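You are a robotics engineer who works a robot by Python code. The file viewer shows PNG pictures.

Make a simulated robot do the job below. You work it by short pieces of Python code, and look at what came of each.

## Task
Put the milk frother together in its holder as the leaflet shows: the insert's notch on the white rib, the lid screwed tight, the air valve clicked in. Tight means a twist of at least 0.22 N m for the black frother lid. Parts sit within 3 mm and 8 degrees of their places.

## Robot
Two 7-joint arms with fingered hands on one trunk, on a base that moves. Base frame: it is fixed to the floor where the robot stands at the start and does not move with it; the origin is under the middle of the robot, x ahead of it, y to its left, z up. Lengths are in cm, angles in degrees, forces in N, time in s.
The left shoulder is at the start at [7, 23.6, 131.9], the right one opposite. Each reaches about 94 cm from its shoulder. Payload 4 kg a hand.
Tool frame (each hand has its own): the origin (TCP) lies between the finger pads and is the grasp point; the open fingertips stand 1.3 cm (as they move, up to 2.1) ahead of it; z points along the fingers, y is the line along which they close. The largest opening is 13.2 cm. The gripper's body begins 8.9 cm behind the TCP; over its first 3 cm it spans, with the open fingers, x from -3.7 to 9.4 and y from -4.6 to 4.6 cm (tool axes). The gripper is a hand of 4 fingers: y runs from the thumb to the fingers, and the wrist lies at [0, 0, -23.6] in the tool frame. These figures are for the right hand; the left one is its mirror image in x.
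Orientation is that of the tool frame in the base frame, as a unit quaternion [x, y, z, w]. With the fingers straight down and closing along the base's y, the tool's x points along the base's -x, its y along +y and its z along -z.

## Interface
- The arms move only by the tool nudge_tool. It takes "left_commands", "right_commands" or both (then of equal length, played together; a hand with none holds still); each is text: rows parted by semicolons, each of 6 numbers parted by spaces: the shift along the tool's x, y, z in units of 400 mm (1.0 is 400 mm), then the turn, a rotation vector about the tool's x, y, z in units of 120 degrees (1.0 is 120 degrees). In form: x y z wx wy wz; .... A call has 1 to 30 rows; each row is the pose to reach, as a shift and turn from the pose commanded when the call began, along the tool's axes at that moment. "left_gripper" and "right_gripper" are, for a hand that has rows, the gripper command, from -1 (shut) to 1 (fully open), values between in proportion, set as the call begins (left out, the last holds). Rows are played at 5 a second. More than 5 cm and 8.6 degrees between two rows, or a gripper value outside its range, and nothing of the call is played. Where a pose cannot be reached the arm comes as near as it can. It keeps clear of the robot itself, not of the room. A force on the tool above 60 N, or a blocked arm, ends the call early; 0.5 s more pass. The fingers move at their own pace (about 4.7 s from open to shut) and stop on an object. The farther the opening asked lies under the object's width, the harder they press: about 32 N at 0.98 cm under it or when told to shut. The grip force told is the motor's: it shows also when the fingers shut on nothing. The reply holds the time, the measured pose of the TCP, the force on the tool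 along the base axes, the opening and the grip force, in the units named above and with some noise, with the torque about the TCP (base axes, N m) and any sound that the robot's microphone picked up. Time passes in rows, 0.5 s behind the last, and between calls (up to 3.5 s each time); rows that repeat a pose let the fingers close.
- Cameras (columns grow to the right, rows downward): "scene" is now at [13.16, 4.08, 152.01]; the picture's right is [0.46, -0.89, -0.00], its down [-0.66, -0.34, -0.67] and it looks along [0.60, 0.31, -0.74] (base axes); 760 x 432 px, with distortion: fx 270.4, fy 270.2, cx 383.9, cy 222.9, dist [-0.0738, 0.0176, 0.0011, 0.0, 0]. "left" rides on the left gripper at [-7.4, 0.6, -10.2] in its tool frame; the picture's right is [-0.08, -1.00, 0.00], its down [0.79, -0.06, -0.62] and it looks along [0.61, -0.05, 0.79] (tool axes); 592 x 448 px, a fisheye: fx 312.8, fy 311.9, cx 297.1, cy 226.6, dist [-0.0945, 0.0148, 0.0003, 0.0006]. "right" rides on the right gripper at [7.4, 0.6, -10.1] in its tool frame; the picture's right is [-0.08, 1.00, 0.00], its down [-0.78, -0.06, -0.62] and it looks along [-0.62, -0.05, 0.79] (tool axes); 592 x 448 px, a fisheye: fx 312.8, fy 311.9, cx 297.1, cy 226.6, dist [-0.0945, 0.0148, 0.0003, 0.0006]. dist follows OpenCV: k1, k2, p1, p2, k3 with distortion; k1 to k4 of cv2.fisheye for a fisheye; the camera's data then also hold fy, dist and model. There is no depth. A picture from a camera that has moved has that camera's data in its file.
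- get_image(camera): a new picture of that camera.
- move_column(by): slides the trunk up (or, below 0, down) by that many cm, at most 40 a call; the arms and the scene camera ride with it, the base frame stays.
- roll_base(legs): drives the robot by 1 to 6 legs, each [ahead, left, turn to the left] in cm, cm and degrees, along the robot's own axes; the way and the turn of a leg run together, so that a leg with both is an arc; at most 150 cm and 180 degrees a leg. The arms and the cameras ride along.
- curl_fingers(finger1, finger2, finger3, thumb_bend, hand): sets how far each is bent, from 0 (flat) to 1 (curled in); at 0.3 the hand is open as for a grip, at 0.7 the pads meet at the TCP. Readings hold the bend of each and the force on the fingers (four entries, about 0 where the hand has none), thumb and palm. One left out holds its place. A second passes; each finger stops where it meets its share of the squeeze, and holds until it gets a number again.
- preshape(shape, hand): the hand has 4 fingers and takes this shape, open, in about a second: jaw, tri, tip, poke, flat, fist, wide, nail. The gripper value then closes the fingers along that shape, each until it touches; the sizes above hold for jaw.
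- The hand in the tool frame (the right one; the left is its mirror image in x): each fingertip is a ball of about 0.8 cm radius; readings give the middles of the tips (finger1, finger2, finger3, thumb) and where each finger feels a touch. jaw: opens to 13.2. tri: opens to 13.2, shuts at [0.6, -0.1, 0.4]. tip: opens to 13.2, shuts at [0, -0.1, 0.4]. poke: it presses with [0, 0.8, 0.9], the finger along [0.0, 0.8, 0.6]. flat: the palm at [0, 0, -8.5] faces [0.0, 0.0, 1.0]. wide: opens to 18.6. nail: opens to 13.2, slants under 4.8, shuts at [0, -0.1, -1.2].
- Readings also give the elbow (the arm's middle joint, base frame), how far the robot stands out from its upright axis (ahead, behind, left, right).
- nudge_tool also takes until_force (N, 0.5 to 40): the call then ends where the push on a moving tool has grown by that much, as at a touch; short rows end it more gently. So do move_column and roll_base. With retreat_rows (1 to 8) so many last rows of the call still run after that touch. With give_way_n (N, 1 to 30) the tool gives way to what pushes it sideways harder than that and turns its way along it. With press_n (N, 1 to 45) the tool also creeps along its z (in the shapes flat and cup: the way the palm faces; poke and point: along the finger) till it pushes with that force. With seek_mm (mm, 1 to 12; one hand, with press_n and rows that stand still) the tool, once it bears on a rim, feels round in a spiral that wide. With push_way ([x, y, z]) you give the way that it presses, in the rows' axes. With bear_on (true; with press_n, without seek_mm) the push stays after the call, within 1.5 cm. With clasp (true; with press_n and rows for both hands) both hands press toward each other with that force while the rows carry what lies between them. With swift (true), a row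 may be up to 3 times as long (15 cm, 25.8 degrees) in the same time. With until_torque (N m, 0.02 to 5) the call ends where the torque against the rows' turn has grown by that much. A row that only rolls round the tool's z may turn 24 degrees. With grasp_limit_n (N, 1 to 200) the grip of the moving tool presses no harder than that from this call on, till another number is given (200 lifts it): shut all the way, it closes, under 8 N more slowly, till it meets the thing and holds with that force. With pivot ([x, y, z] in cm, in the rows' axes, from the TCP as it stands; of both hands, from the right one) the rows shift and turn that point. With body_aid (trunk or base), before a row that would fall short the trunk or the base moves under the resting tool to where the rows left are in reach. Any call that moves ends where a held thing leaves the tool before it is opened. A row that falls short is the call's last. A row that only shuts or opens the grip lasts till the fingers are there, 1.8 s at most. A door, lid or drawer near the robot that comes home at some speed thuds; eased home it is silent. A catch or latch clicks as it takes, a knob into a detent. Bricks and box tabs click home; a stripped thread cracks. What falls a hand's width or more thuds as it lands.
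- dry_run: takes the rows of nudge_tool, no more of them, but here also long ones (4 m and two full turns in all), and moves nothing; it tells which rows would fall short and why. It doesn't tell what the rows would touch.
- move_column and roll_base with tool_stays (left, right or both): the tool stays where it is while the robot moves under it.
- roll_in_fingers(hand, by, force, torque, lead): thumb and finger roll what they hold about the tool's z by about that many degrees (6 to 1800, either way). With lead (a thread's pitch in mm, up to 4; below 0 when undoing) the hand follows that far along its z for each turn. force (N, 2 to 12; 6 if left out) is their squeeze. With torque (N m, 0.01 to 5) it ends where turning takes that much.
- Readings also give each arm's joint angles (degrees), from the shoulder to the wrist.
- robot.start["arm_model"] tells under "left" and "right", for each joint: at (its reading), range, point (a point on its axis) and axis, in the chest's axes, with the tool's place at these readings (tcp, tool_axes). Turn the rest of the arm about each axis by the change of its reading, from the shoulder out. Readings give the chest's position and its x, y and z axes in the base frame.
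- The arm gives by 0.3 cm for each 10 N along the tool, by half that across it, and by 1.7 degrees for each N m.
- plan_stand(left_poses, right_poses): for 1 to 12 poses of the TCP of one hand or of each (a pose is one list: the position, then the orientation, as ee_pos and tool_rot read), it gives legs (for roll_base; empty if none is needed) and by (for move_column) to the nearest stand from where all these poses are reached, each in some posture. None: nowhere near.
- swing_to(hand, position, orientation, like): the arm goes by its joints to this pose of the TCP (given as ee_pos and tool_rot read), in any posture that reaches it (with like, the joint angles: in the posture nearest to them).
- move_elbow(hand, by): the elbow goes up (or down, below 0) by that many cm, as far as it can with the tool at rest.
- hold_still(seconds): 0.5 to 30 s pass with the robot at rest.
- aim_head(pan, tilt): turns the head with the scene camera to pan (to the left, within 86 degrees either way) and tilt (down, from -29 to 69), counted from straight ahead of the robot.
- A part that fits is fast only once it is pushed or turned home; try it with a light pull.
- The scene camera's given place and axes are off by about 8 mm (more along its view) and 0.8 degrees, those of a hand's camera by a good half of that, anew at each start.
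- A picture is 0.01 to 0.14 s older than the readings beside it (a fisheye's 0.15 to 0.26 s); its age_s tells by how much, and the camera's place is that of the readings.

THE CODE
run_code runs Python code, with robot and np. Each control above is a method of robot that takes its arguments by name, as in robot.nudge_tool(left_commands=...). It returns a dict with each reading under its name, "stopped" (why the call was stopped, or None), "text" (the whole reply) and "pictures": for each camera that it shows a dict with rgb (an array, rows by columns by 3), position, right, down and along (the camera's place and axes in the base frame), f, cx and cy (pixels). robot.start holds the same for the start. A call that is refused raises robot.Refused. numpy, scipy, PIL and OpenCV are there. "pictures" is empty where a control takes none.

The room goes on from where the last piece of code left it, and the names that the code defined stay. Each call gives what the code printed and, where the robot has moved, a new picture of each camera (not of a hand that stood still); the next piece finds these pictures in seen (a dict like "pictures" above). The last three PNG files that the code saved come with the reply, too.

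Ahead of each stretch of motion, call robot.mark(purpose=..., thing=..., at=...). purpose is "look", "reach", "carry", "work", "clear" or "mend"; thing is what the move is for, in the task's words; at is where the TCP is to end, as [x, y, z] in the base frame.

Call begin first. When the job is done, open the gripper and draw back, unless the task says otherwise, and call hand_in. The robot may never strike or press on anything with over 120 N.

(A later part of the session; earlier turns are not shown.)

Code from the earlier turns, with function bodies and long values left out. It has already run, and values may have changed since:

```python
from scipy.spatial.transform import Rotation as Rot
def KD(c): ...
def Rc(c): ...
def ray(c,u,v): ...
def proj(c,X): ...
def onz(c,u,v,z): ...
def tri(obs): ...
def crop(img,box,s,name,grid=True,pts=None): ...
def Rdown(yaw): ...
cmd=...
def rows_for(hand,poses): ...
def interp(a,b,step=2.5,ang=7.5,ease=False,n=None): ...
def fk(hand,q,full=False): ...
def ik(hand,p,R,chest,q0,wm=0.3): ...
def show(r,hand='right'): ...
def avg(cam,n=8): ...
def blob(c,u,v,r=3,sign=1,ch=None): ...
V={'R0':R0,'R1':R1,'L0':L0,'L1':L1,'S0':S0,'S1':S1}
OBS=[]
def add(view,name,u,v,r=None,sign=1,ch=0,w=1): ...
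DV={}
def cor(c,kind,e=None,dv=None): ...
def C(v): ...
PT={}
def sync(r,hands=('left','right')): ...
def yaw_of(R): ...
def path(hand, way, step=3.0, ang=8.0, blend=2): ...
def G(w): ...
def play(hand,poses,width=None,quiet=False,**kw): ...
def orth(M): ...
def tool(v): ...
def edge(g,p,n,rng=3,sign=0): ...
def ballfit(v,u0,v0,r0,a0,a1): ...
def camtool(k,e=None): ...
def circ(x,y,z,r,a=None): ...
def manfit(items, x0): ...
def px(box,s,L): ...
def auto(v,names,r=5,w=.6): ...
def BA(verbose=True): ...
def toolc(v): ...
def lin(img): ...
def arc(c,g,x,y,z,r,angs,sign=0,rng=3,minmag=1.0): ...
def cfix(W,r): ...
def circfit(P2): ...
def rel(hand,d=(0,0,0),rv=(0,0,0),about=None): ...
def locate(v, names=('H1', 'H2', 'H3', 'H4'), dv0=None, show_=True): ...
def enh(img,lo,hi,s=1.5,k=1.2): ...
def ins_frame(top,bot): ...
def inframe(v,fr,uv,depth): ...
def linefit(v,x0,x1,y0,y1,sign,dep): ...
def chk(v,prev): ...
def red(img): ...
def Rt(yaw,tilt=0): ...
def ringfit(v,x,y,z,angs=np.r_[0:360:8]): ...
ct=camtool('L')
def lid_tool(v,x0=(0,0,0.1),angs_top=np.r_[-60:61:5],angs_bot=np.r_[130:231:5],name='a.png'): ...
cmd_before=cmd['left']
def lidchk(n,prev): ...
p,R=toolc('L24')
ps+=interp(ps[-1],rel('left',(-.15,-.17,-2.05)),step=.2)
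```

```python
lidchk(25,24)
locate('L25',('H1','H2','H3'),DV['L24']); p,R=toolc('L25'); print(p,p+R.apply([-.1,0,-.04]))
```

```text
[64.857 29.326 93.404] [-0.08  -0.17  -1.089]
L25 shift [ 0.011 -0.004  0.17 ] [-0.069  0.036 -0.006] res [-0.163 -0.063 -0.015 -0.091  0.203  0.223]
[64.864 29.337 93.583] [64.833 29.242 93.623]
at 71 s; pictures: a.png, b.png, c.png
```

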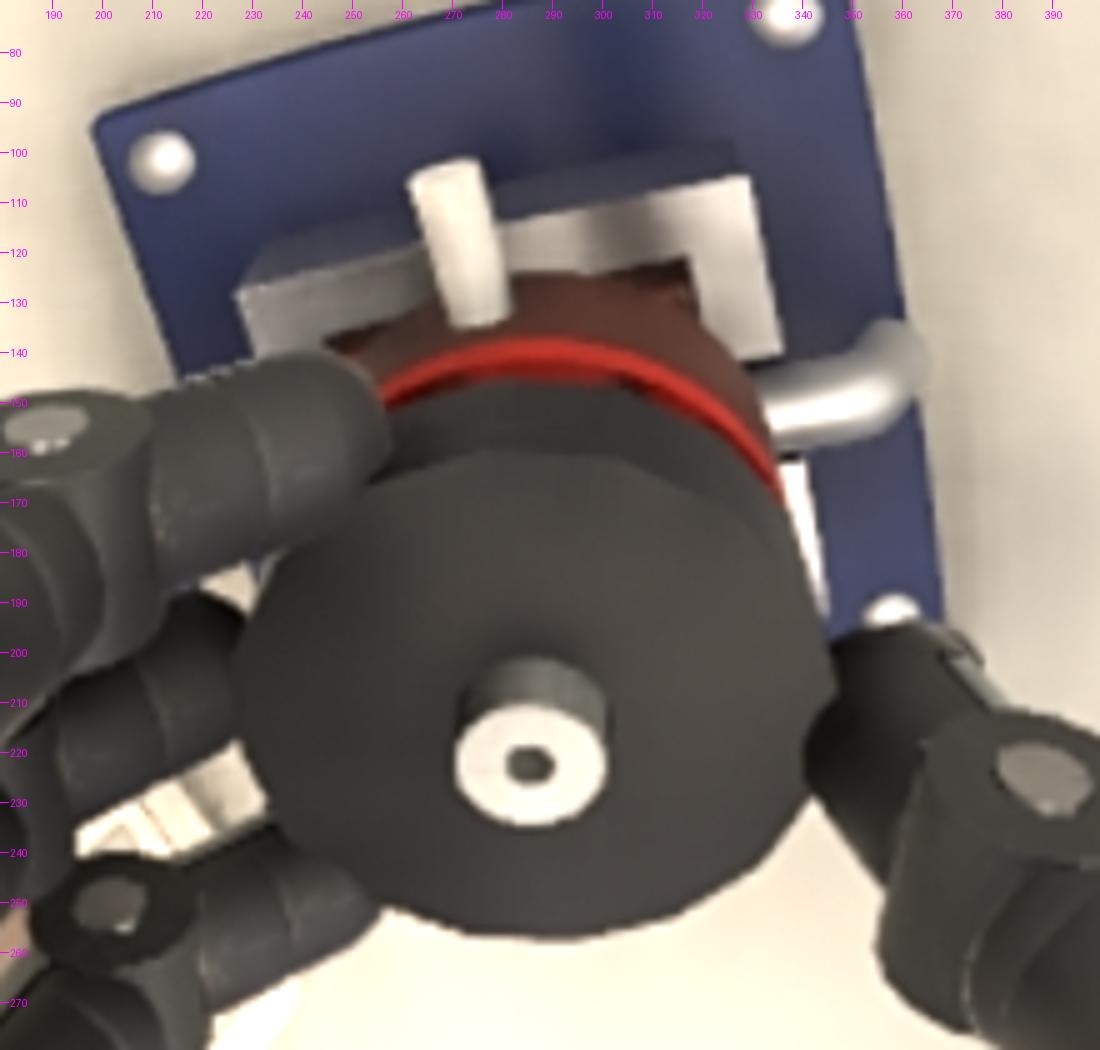

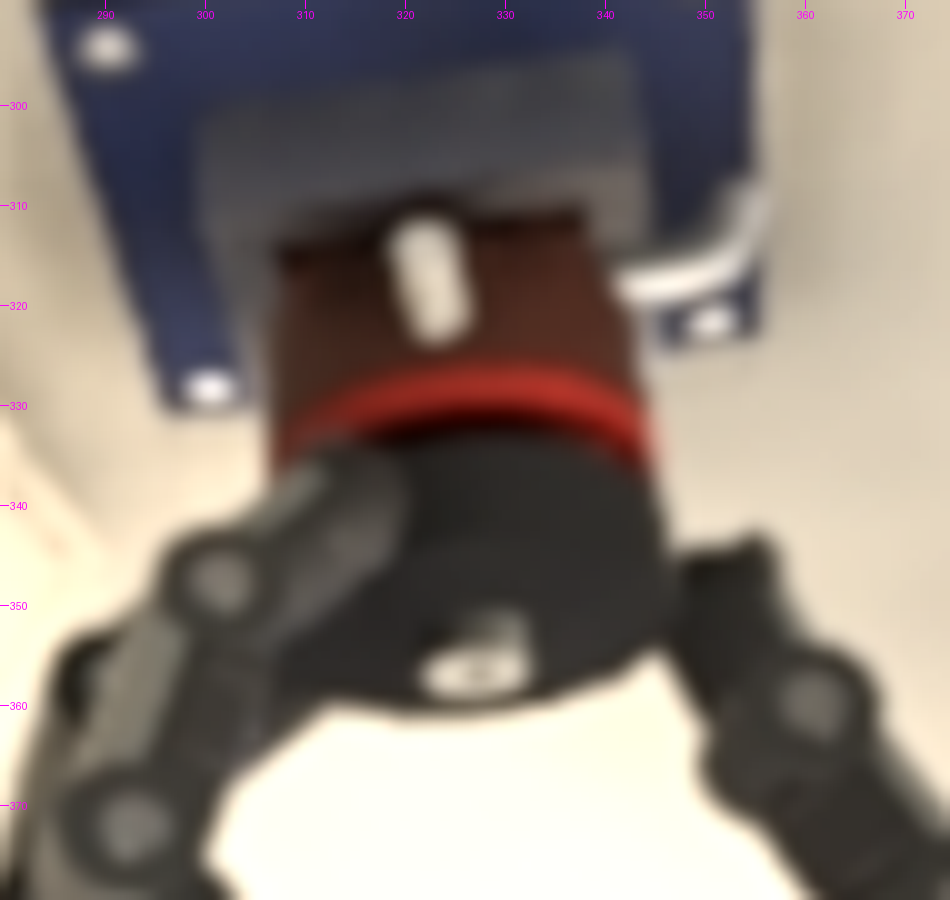

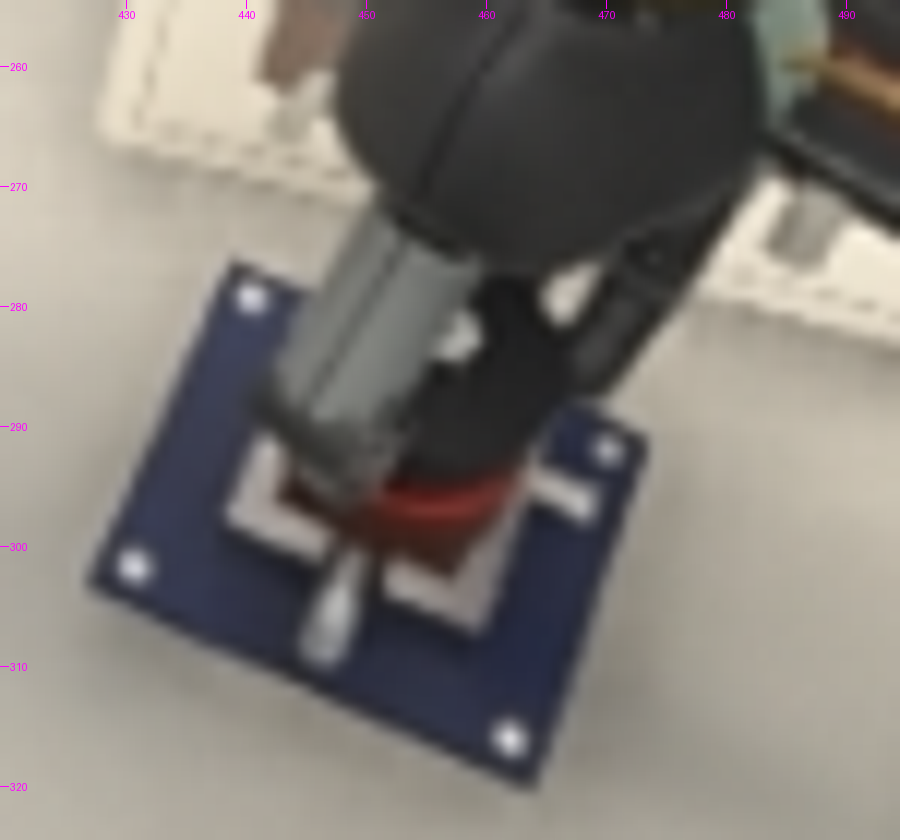

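```python
cmd['left']=(cmd['left'][0],cmd_before[1])
def turn_rows(angs): return '; '.join('0 0 0 0 0 %.5f'%(a/120) for a in angs)
robot.mark(purpose='work',thing='black frother lid',at=[64.8,29.3,92.8])
angs=np.cumsum([3,6,9]+[12]*12+[10,8])
r=robot.nudge_tool(left_commands=turn_rows(angs),press_n=5,until_torque=0.13,pivot=[-0.07,-0.02,0],grasp_limit_n=15); show(r,'left'); print(yaw_of(Rot.from_quat(r['left_tool_rot'])))
print({k:r[k] for k in r if k not in robot.start})
```

```text
t 74.9 stopped None
  ee_pos [64.71, 29.37, 93.27]
  tool_rot [-0.589, 0.808, 0.002, 0.0]
  ft_force [1.4, 0.1, 3.9]
  ft_torque [0.03, 0.04, 0.06]
  width 4.0
  grasp_force 14.7
  finger forces [6.5, 5.0, 5.0, 0.0, 14.7, 0.0]
  fingertips [[-2.34, 2.05, 0.51], [0.03, 3.11, 0.35], [2.32, 1.89, 0.48], [0.01, -3.34, 0.26]]
  joint angles [110.9, 2.5, -133.8, 94.6, -46.1, 17.6, -17.1]
  chest [13.5, 26.69, 131.89] [13.08, 26.63, -0.0]
72.18135270397447
{'left_touch': [[-1.87, 1.57, 0.47], [0.1, 2.52, 0.48], [1.97, 1.46, 0.44], [-0.07, -2.68, 0.33]], "left joints allow a turn about the tool's z of": [160.0, -200.0]}
at 75 s; pictures: scene, left
```

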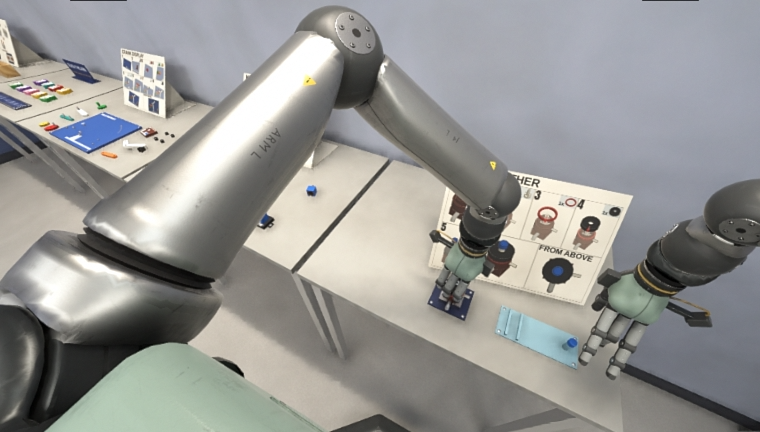

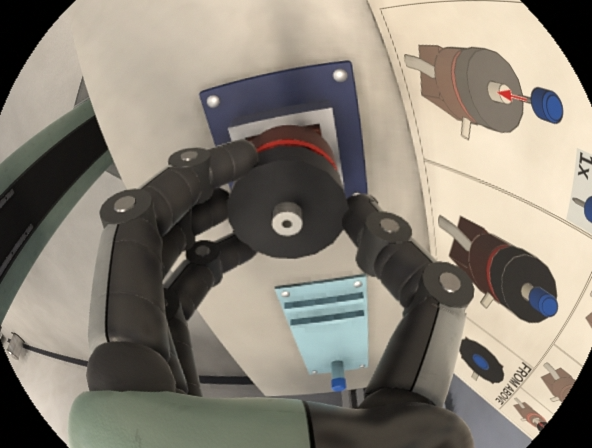

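```python
lidchk(26,25)
```

```text
[64.725 29.226 93.213] [-0.133 -0.1   -0.19 ]
at 75 s; pictures: a.png, b.png, c.png
```

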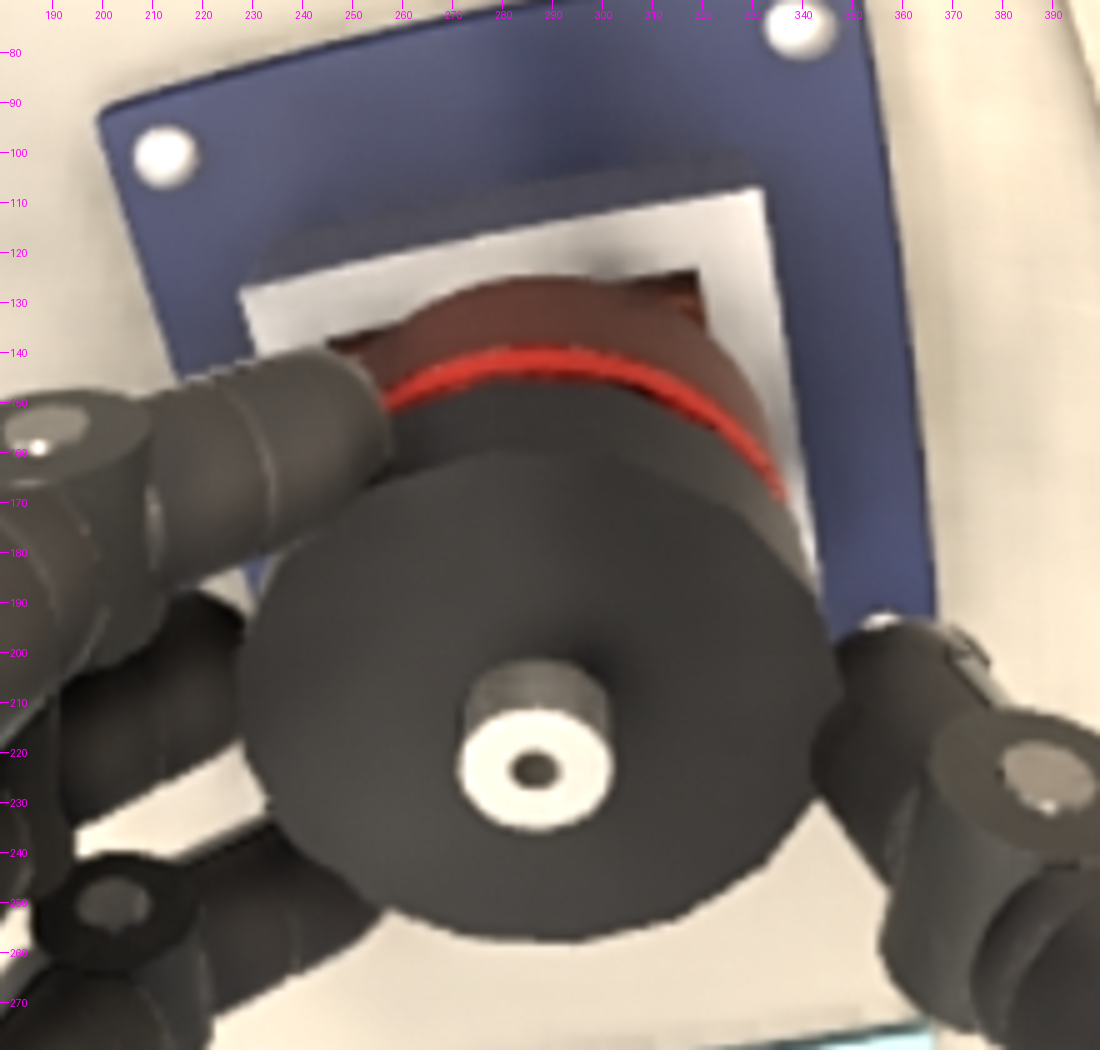

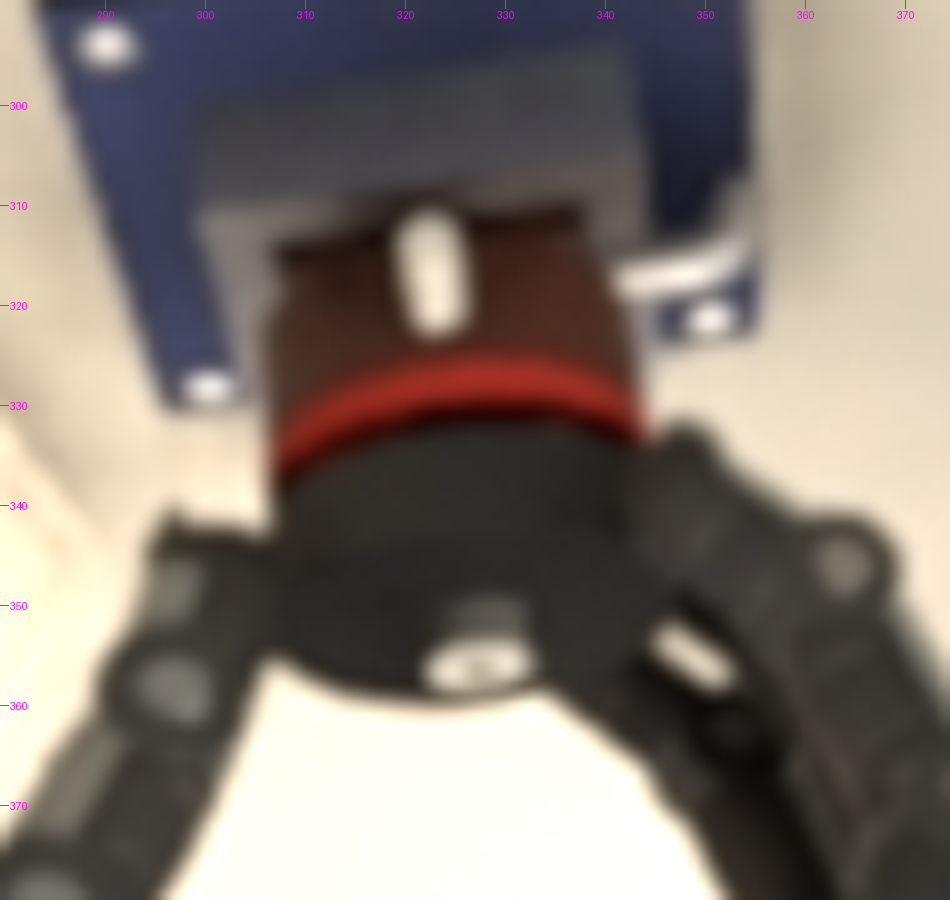

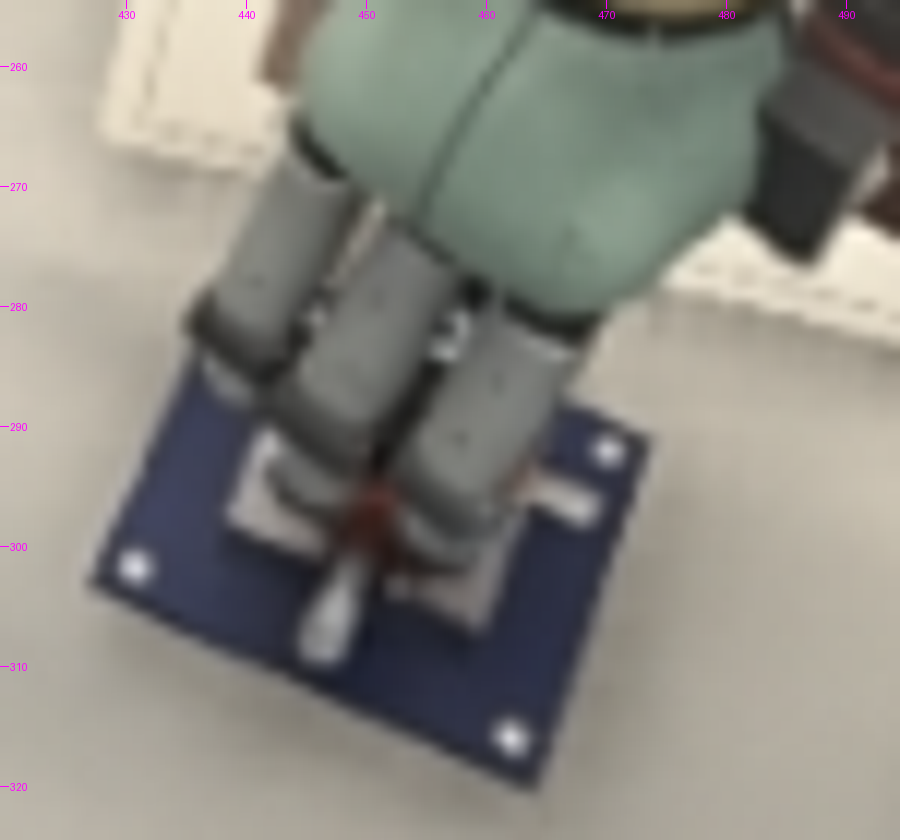

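```python
angs=np.cumsum([3,6]+[9]*14+[6,4]); print(angs[-1])
r=robot.nudge_tool(left_commands=turn_rows(angs),press_n=5,until_torque=0.13,pivot=[-0.05,-0.04,0]); show(r,'left'); print(yaw_of(Rot.from_quat(r['left_tool_rot'])))
print({k:r[k] for k in r if k not in robot.start})
```

```text
145
t 78.9 stopped None
  ee_pos [64.88, 29.26, 93.25]
  tool_rot [0.595, 0.804, 0.0, 0.001]
  ft_force [-0.4, 0.8, 5.9]
  ft_torque [0.01, -0.03, 0.04]
  width 4.0
  grasp_force 15.3
  finger forces [6.4, 5.3, 5.8, 0.1, 14.3, 0.0]
  fingertips [[-2.34, 2.05, 0.51], [0.03, 3.11, 0.35], [2.32, 1.89, 0.48], [0.01, -3.34, 0.26]]
  joint angles [118.6, -6.1, -147.6, 96.5, -27.7, 22.4, -152.7]
  chest [13.49, 26.63, 131.89] [13.08, 26.62, -0.0]
-73.00651119872224
{'left_touch': [[-1.9, 1.62, 0.54], [0.05, 2.45, 0.5], [1.96, 1.55, 0.45], [-0.1, -2.71, 0.3]], "left joints allow a turn about the tool's z of": [10.0, -350.0]}
at 79 s; pictures: scene, left
```

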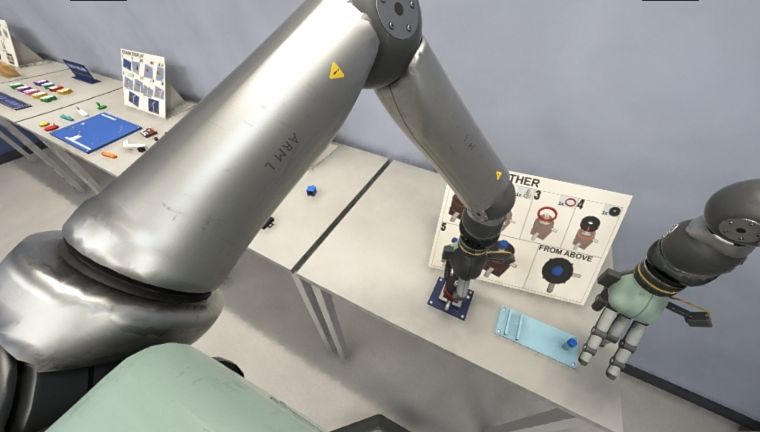

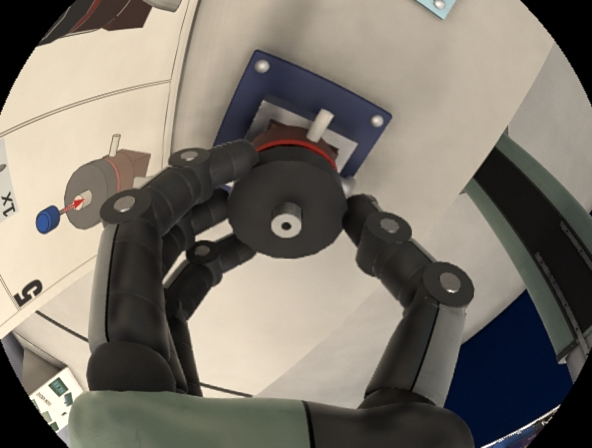

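```python
lidchk(27,26)
```

```text
[64.912 29.357 93.203] [ 0.187  0.131 -0.01 ]
at 79 s; pictures: a.png, b.png, c.png
```

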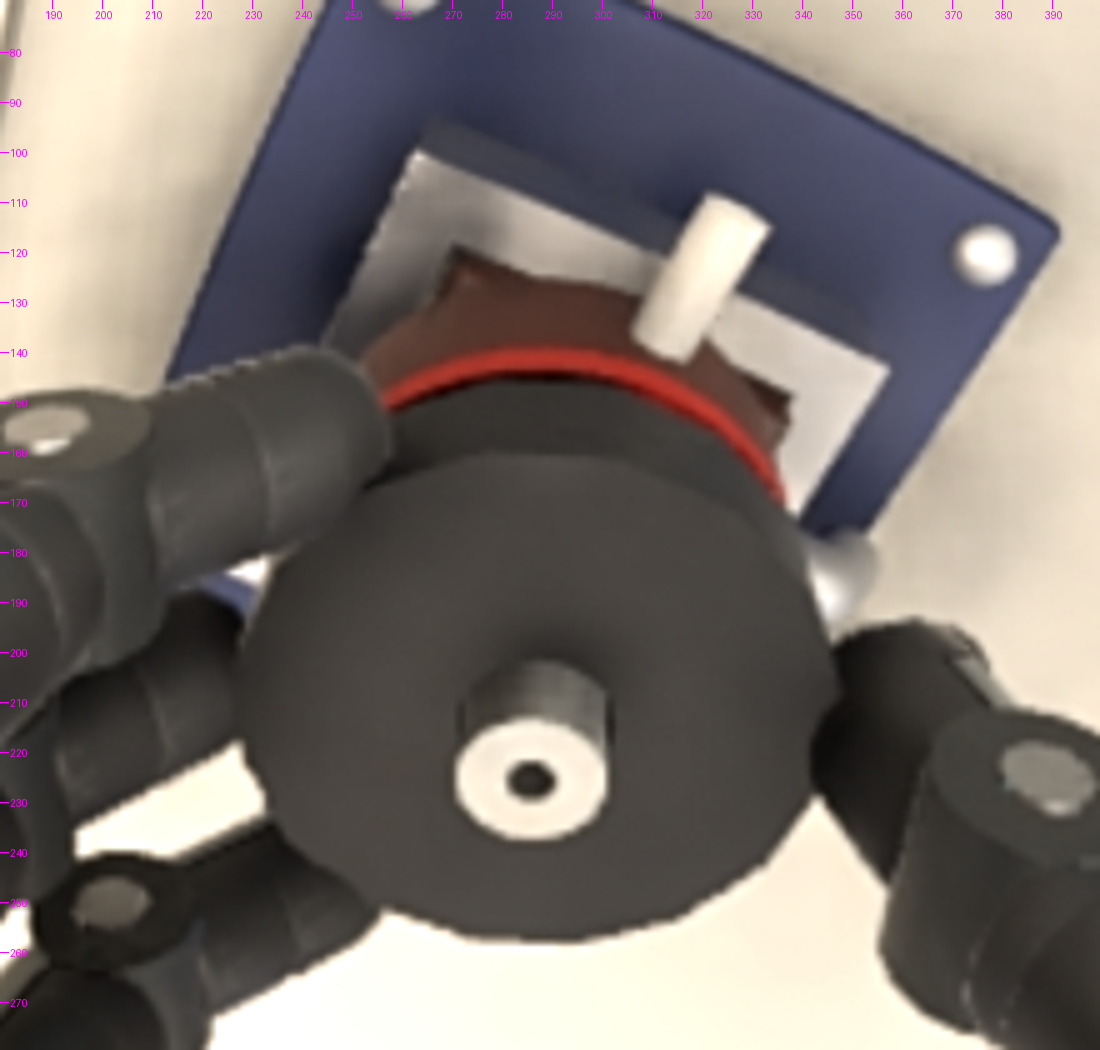

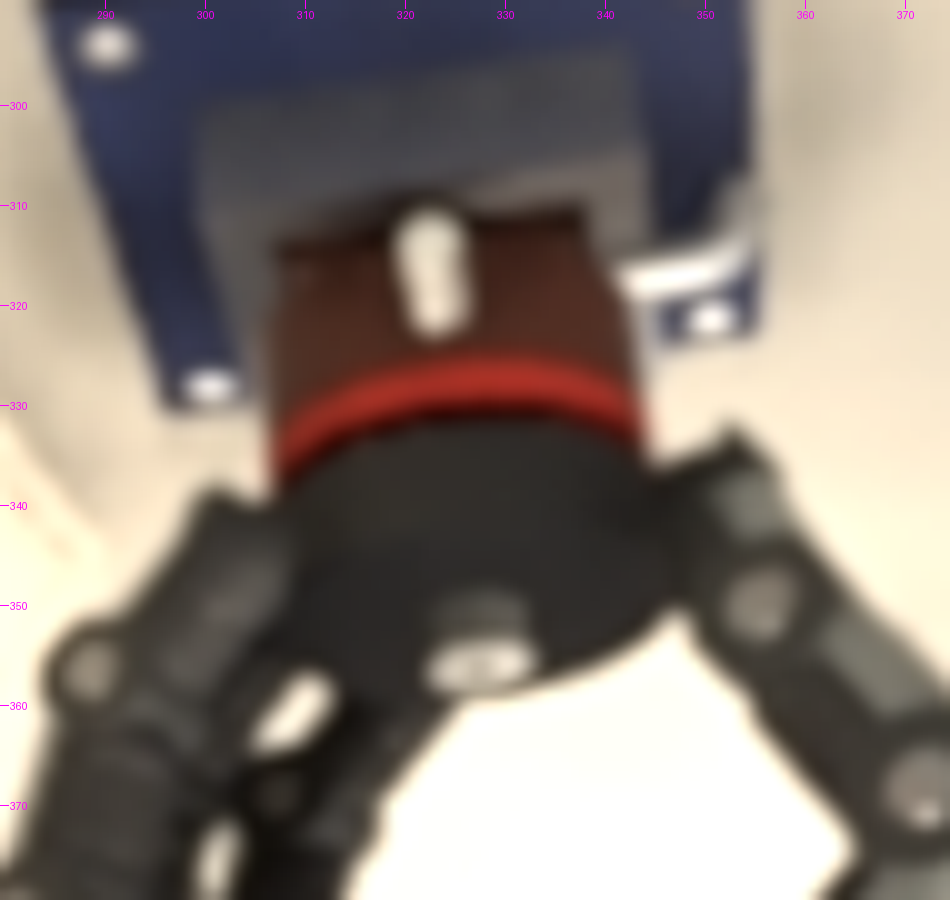

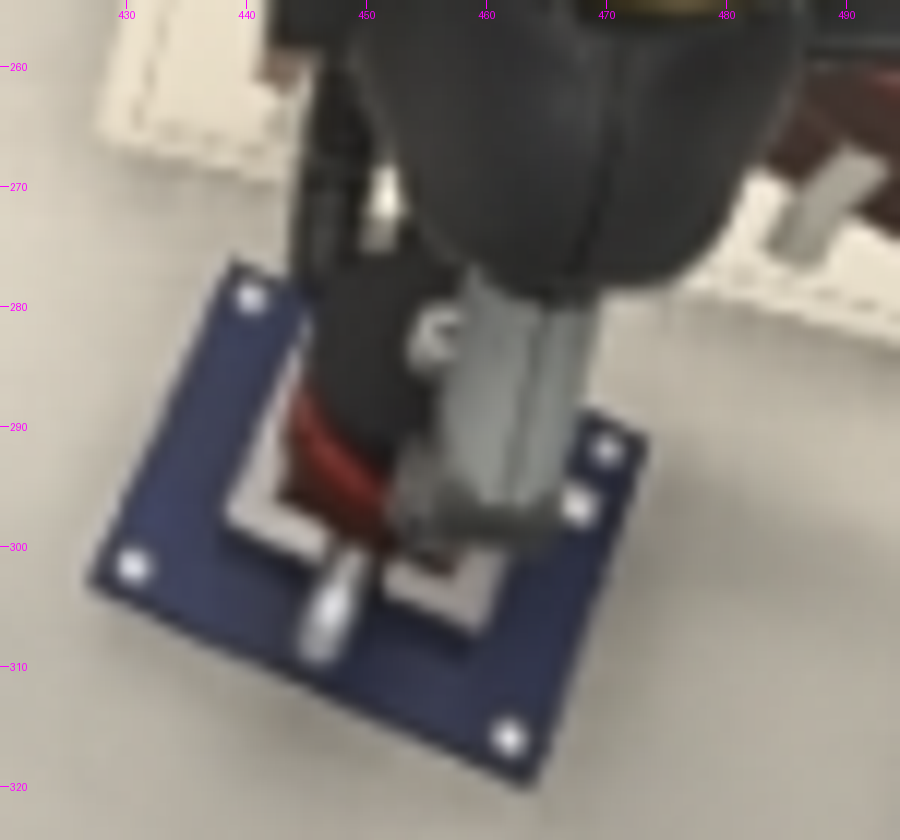

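```python
V['R27']=avg('right',30)
for n in (23,24,25,26,27):
    v='R%d'%n
    if n>23: 
        DV[v]=DV['R23'].copy(); V[v]['position'],V[v]['right'],V[v]['down'],V[v]['along']=[V['R23'][k] for k in ('position','right','down','along')]
    g=lin(V[v]['rgb']); b=[blob(V[v],*u,3.5,1,1) for u in ((290.2,294),(300.5,328.3),(350.6,321.5))]
    print(n,'screws',np.mean(b,0),'nozzle',blob(V[v],322.7,317,7,1,1))
    if n>=25:
        print('   far edge',[round(edge(g[...,1],(u,360),(0,1),4,1)[0][1],2) for u in (326,328,330,332)],'stem',blob(V[v],327.3,356.3,5,1,1),
          'ring low',[round(edge(red(V[v]['rgb']),(u,325.5),(0,1),3,1)[0][1],2) for u in (328,330,332)],'ring up',[round(edge(red(V[v]['rgb']),(u,330),(0,1),3,-1)[0][1],2) for u in (328,330,332)])
        print('   ',[tuple(V[v]['rgb'][y,327:332].mean(0).round().astype(int).tolist()) for y in range(328,338)])
c=C('R23')
for z in (91,91.4,91.6,91.8,92,92.2,92.8,93,93.2,93.4,93.6): print(z,proj(c,[[64.6,29.32-2.54,z],[64.6,29.32+2.54,z]]).ravel())
print(tool('L24')[0])
```

```text
23 screws [314.51  319.033] nozzle (np.float64(323.08980212101335), np.float64(317.3743789898885))
24 screws [313.96  316.451] nozzle (np.float64(323.06157077936666), np.float64(317.5046172530492))
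25 screws [313.022 316.505] nozzle (np.float64(322.8049166450486), np.float64(317.5898240056799))
   far edge [np.float64(361.8), np.float64(361.6), np.float64(361.3), np.float64(360.7)] stem (np.float64(322.1151473612063), np.float64(375.40849897189855)) ring low [np.float64(326.5), np.float64(326.5), np.float64(326.6)] ring up [np.float64(329.7), np.float64(329.7), np.float64(329.8)]
    [(108, 32, 25), (100, 28, 21), (72, 15, 10), (40, 3, 1), (23, 4, 2), (24, 14, 13), (28, 24, 22), (30, 27, 26), (30, 28, 26), (29, 28, 26)]
26 screws [314.664 320.596] nozzle (np.float64(322.9240624538433), np.float64(317.21607480630365))
   far edge [np.float64(360.7), np.float64(360.5), np.float64(360.0), np.float64(359.6)] stem (np.float64(334.663357120695), np.float64(376.3473989037129)) ring low [np.float64(325.7), np.float64(325.7), np.float64(325.8)] ring up [np.float64(329.1), np.float64(329.1), np.float64(329.1)]
    [(106, 30, 23), (85, 22, 16), (52, 9, 5), (28, 5, 3), (25, 15, 14), (29, 25, 23), (31, 28, 27), (31, 29, 27), (31, 29, 27), (31, 29, 27)]
27 screws [313.799 319.469] nozzle (np.float64(322.77980337139047), np.float64(316.82959480960676))
   far edge [np.float64(360.5), np.float64(359.9), np.float64(359.7), np.float64(359.3)] stem (np.float64(323.12145862552603), np.float64(369.6995792426368)) ring low [np.float64(325.8), np.float64(325.8), np.float64(325.8)] ring up [np.float64(329.1), np.float64(329.1), np.float64(329.1)]
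    [(110, 31, 24), (89, 23, 18), (56, 12, 8), (32, 10, 7), (29, 20, 18), (31, 27, 25), (32, 29, 27), (32, 30, 28), (32, 30, 28), (32, 30, 28)]
91 [324.611 325.801 328.188 344.914]
91.4 [324.891 328.498 328.446 347.391]
91.6 [325.031 329.856 328.575 348.636]
91.8 [325.172 331.221 328.704 349.886]
92 [325.313 332.592 328.833 351.14 ]
92.2 [325.454 333.97  328.963 352.398]
92.8 [325.881 338.141 329.352 356.2  ]
93 [326.024 339.544 329.482 357.476]
93.2 [326.167 340.953 329.612 358.756]
93.4 [326.31  342.369 329.743 360.04 ]
93.6 [326.454 343.791 329.873 361.329]
[64.937 29.496 94.492]
at 79 s; pictures: none, as the robot has not moved
```

```python
def rewind(total,dz=0.0,dxy=(0,0)):
    st=[8,16]+[23.5]*30; a=np.cumsum(st); a=a[a<total-24]; a=list(a)+[total-(total-a[-1])*.55,total-(total-a[-1])*.18,total]
    rows='0 0 0 0 0 0; '+'; '.join('%.5f %.5f %.5f 0 0 %.5f'%(dxy[0]*x/total/40,dxy[1]*x/total/40,dz*x/total/40,-x/120) for x in a)
    return rows,np.diff([0]+a)
Rn=Rot.from_quat(r['left_tool_rot']); d=Rn.inv().apply([-.06,0,0])
rows,st=rewind(320,0.15,d[:2]); print(st.max())
r=robot.nudge_tool(left_commands=rows,left_gripper=G(6.3)); show(r,'left'); print(yaw_of(Rot.from_quat(r['left_tool_rot'])))
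```

```text
23.5
t 84.1 stopped None
  ee_pos [64.81, 29.42, 93.1]
  tool_rot [0.833, 0.554, 0.0, 0.0]
  ft_force [0.2, 0.2, -0.1]
  ft_torque [0.02, 0.0, 0.01]
  width 6.33
  grasp_force 0.1
  finger forces [0.0, 0.0, 0.1, 0.0, 0.0, 0.0]
  fingertips [[-2.3, 3.96, 0.46], [-0.01, 4.04, 0.42], [2.36, 3.85, 0.47], [-0.01, -4.1, 0.35]]
  joint angles [92.8, 11.9, -108.0, 89.3, -72.6, 2.7, 144.6]
  chest [13.57, 26.69, 132.22] [13.07, 26.63, -0.0]
-112.74694175652618
at 84 s; pictures: scene, left
```

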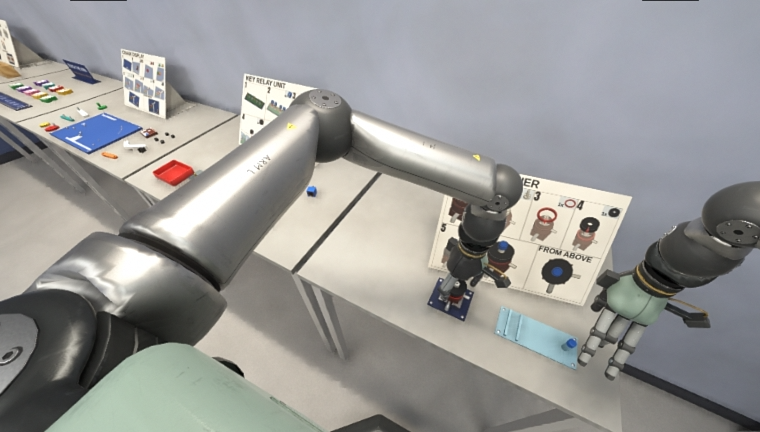

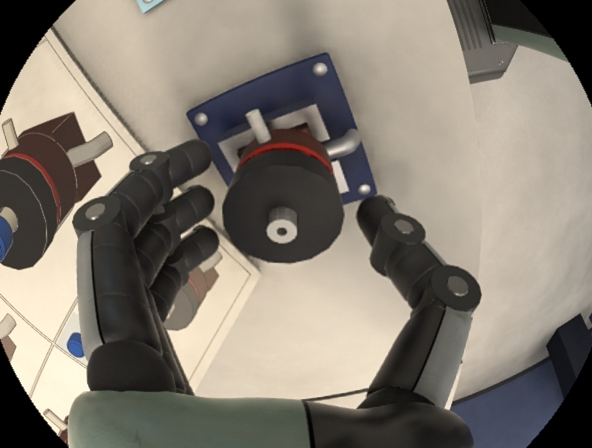

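```python
lidchk(28,27)
b=blob(V['L28'],286,229,6,-1); print(b,[onz(ct,*b,z) for z in (-.9,-1.1)])
locate('L28',('H1','H2'),np.zeros(6)); print(toolc('L28')[0])
```

```text
[64.726 29.398 92.956] [-0.185  0.041 -0.247]
(np.float64(281.57549972156954), np.float64(231.08589916184437)) [array([ 0.164,  0.094, -0.9  ]), array([ 0.   ,  0.096, -1.1  ])]
moved L28 H1 327.97599597672064 69.4294627582986 320.36343155301375 67.93597219685154
moved L28 H2 203.95524936576413 110.48929153686049 201.84104408305313 117.89579453082342
L28 shift [-0.182 -0.107  0.308] [ 0.023 -0.132  1.636] res [ 0.66   2.519 -1.036 -3.468]
[64.556 29.271 93.253]
at 84 s; pictures: a.png, b.png, c.png
```

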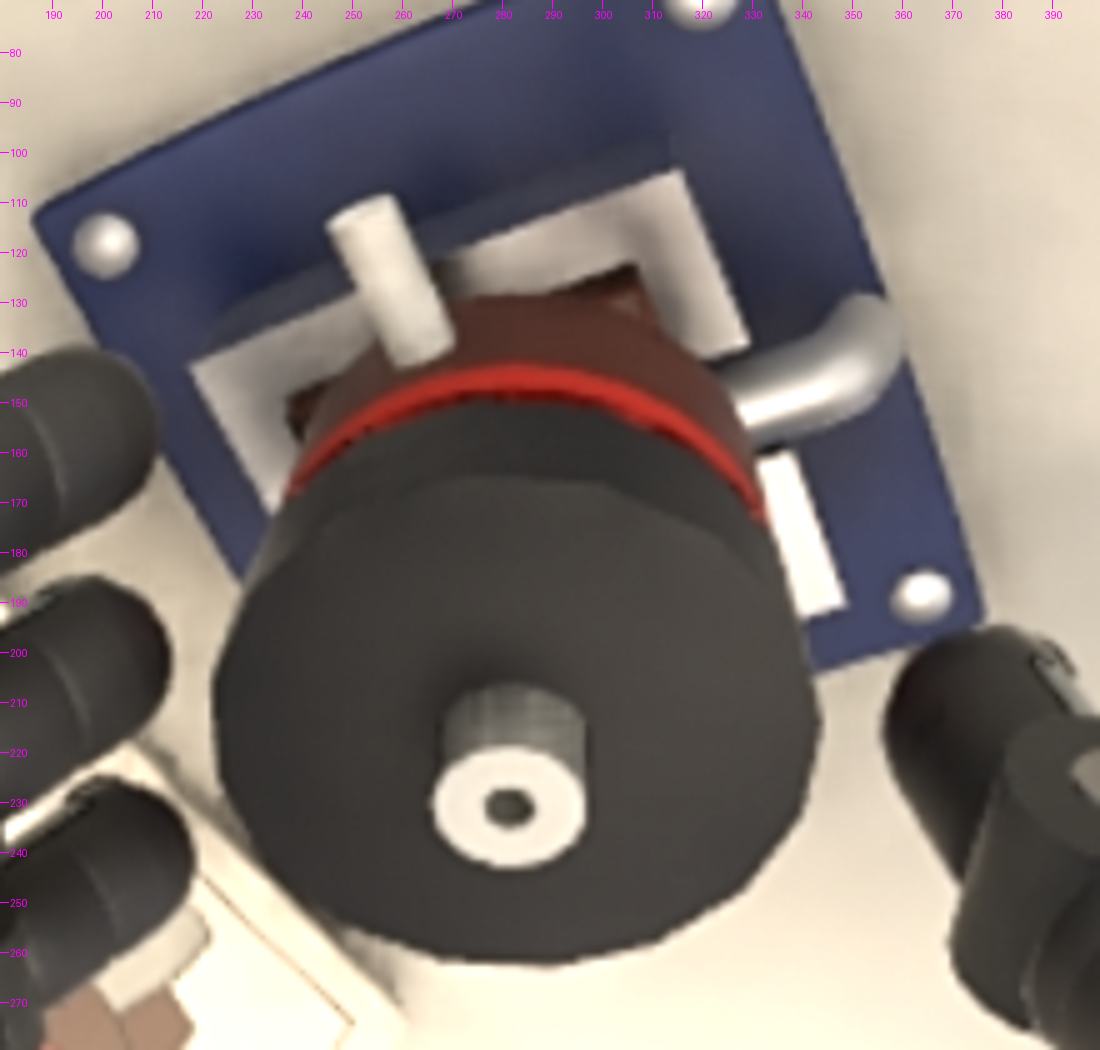

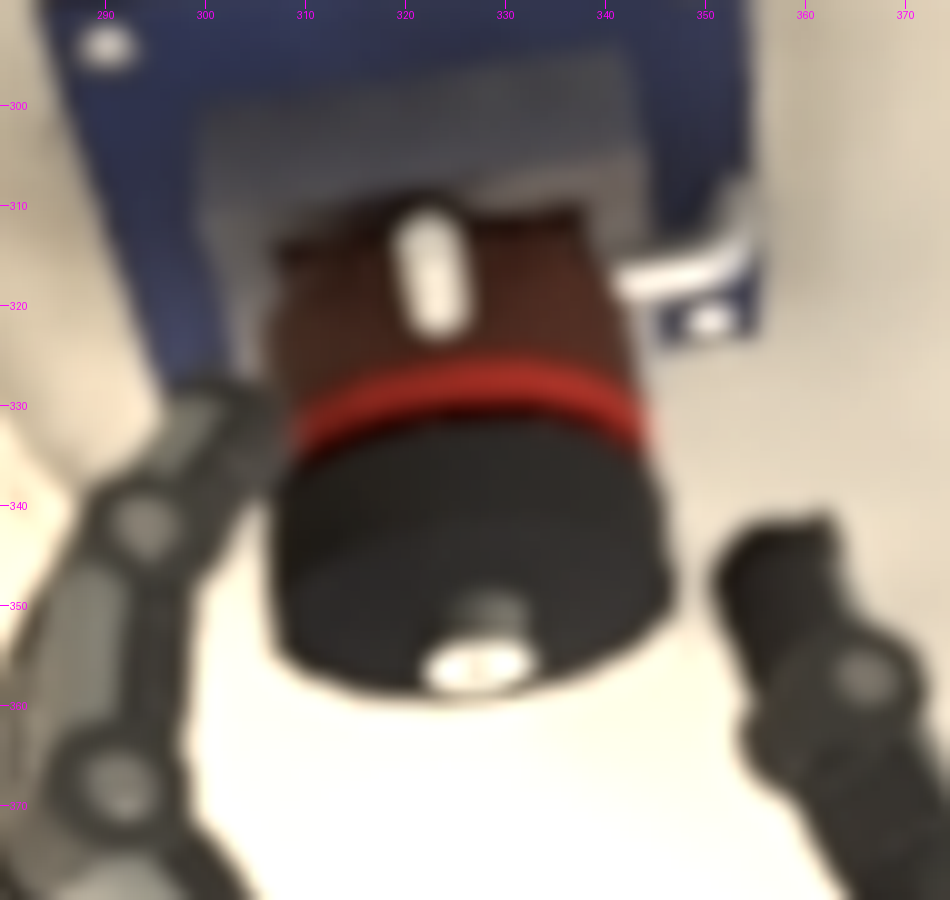

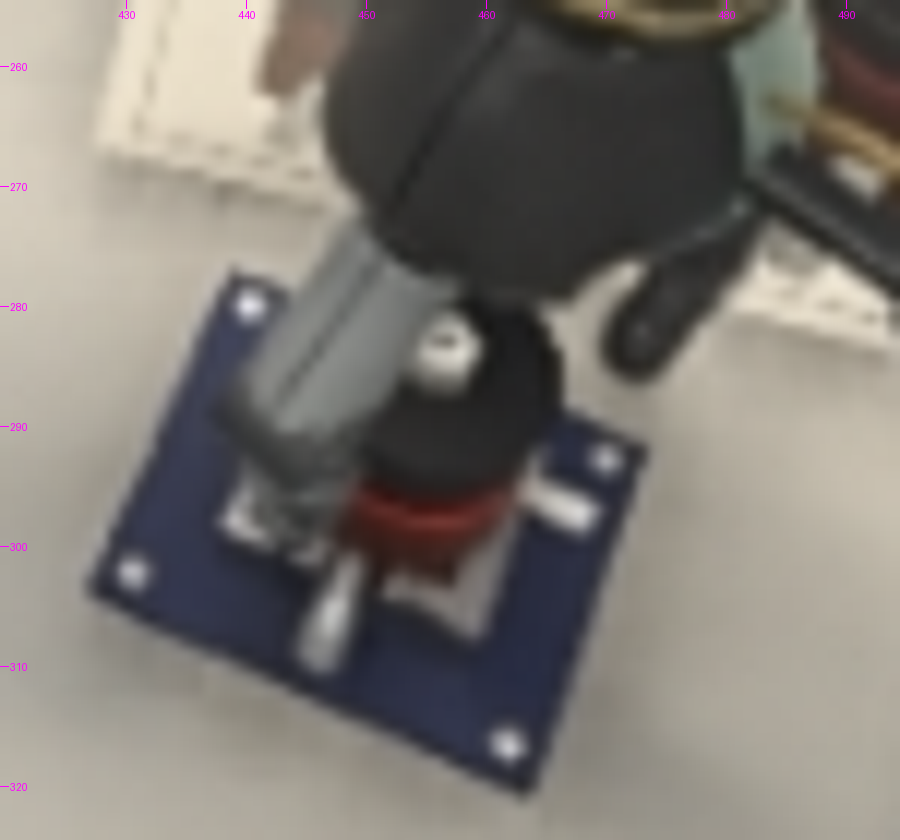

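```python
OBS[:]=[o for o in OBS if o[0]!='L28']
V['L29']=avg('left',4); 
for v,obs in (('L25',{'H1':(337,73),'H2':(212,101.7)}),('L26',{'H3':(212.5,100.8),'H4':(339.5,75)}),('L27',{'H2':(261.5,66),'H1':(376.5,120.5)}),('L28',{'H1':(320.2,68.5),'H2':(200.8,118.5),'H3':(364,188.5)}),('L29',{'H1':(320.2,68.5),'H2':(200.8,118.5)})):
    c=cor(V[v],'L'); print(v,round(yaw_of(tool(v)[1]),1),V[v]['age_s'],{k:(onz(c,*u,86.63)-PT[k])[:2] for k,u in obs.items()})
print(blob(V['L29'],201,118,7,1,0))
```

```text
L25 -108.0 0.24 {'H1': array([0.039, 0.006]), 'H2': array([ 0.011, -0.037])}
L26 72.2 0.241 {'H3': array([0.221, 0.039]), 'H4': array([ 0.177, -0.187])}
L27 -73.1 0.258 {'H2': array([-0.184, -0.22 ]), 'H1': array([-0.147,  0.275])}
L28 -112.8 0.245 {'H1': array([ 0.39, -0.17]), 'H2': array([0.392, 0.39 ]), 'H3': array([-0.205, -0.198])}
L29 -112.8 0.245 {'H1': array([ 0.39, -0.17]), 'H2': array([0.392, 0.39 ])}
(np.float64(201.8351752038186), np.float64(117.9012728640675))
at 84 s; pictures: none, as the robot has not moved
```

```python
row='%.5f %.5f 0 0 0 0'%(0.0/40,0.05/40)
r=robot.nudge_tool(left_commands='; '.join([row]*7),left_gripper=-1,grasp_limit_n=16); show(r,'left')
angs=np.cumsum([0,2,5,9]+[12]*23+[10,8,6,3]); print(angs[-1],len(angs))
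angs=angs[1:]
r=robot.nudge_tool(left_commands=turn_rows(angs),press_n=5,until_torque=0.13); show(r,'left'); print(yaw_of(Rot.from_quat(r['left_tool_rot'])))
print({k:r[k] for k in r if k not in robot.start})
```

```text
t 87.0 stopped None
  ee_pos [64.79, 29.41, 93.07]
  tool_rot [0.834, 0.552, 0.001, 0.0]
  ft_force [0.1, 0.5, -0.2]
  ft_torque [-0.02, -0.02, 0.0]
  width 3.9
  grasp_force 11.5
  finger forces [4.6, 3.5, 3.7, 0.0, 11.2, 0.0]
  fingertips [[-2.31, 2.25, 0.6], [0.01, 3.12, 0.52], [2.28, 2.22, 0.48], [0.0, -3.2, 0.28]]
  joint angles [92.8, 11.9, -108.1, 89.4, -72.5, 2.6, 144.3]
  chest [13.57, 26.65, 132.21] [13.07, 26.62, -0.0]
319 31
t 93.4 stopped None
  ee_pos [64.76, 29.35, 92.66]
  tool_rot [0.586, 0.81, 0.003, 0.0]
  ft_force [-0.9, 0.9, 5.9]
  ft_torque [0.02, -0.02, 0.04]
  width 3.97
  grasp_force 15.7
  finger forces [6.2, 5.5, 5.4, 0.0, 16.2, 0.0]
  fingertips [[-2.3, 2.16, 0.59], [0.01, 3.12, 0.52], [2.28, 2.22, 0.48], [0.0, -3.2, 0.28]]
  joint angles [117.2, -6.3, -147.5, 95.7, -28.2, 21.7, -151.9]
  chest [13.54, 26.58, 132.07] [13.07, 26.63, -0.0]
-71.76871635775086
{'left_touch': [[-1.88, 1.84, 0.48], [-0.01, 2.58, 0.5], [1.76, 1.94, 0.52], [0.06, -2.51, 0.29]], "left joints allow a turn about the tool's z of": [10.0, -350.0]}
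at 93 s; pictures: scene, left
```

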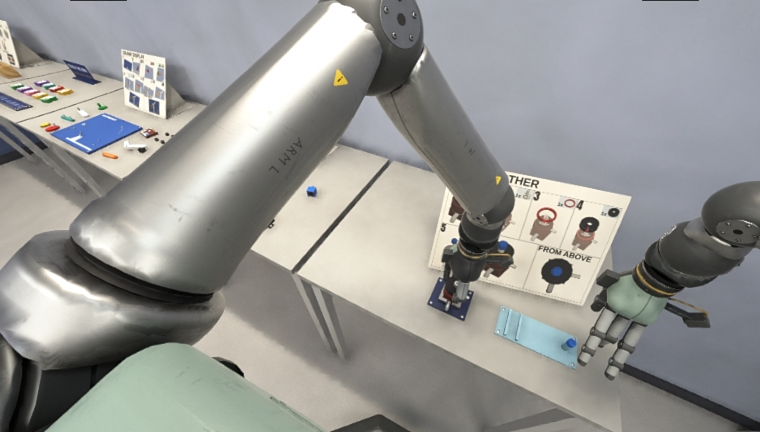

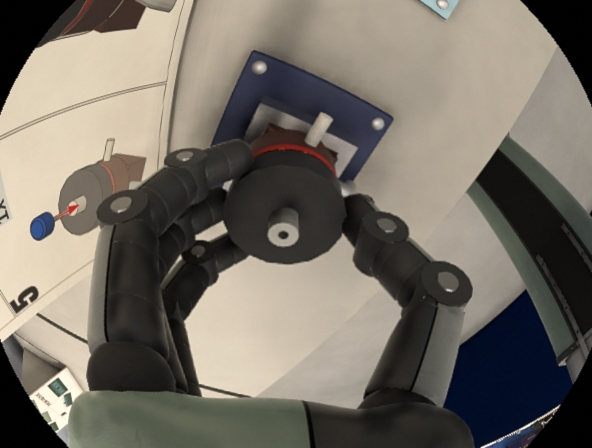

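```python
lidchk(30,28)
def gap(v):
    g=lin(V[v]['rgb'])
    print(v,'far edge',[round(float(edge(g[...,1],(u,358),(0,1),4,1)[0][1]),2) for u in (326,328,330,332)],'ring low',[round(float(edge(red(V[v]['rgb']),(u,325.5),(0,1),3,1)[0][1]),2) for u in (328,330,332)],'ring up',[round(float(edge(red(V[v]['rgb']),(u,329),(0,1),3,-1)[0][1]),2) for u in (328,330,332)])
    print('   ',[tuple(V[v]['rgb'][y,327:332].mean(0).round().astype(int).tolist()) for y in range(326,335)])
gap('R28');gap('R30')
```

```text
[64.757 29.34  92.694] [ 0.031 -0.058 -0.262]
R28 far edge [354.4, 354.1, 354.3, 359.5] ring low [325.9, 325.9, 325.9] ring up [329.3, 329.2, 329.2]
    [(90, 30, 23), (105, 32, 24), (105, 30, 23), (86, 23, 17), (54, 11, 7), (31, 8, 6), (28, 19, 17), (29, 26, 24), (30, 28, 26)]
R30 far edge [358.6, 358.5, 358.5, 357.9] ring low [325.7, 325.7, 325.7] ring up [328.9, 328.9, 329.0]
    [(99, 33, 25), (113, 34, 26), (109, 31, 24), (86, 24, 18), (55, 16, 13), (36, 19, 17), (31, 25, 24), (30, 28, 26), (30, 29, 27)]
at 93 s; pictures: a.png, b.png, c.png
```

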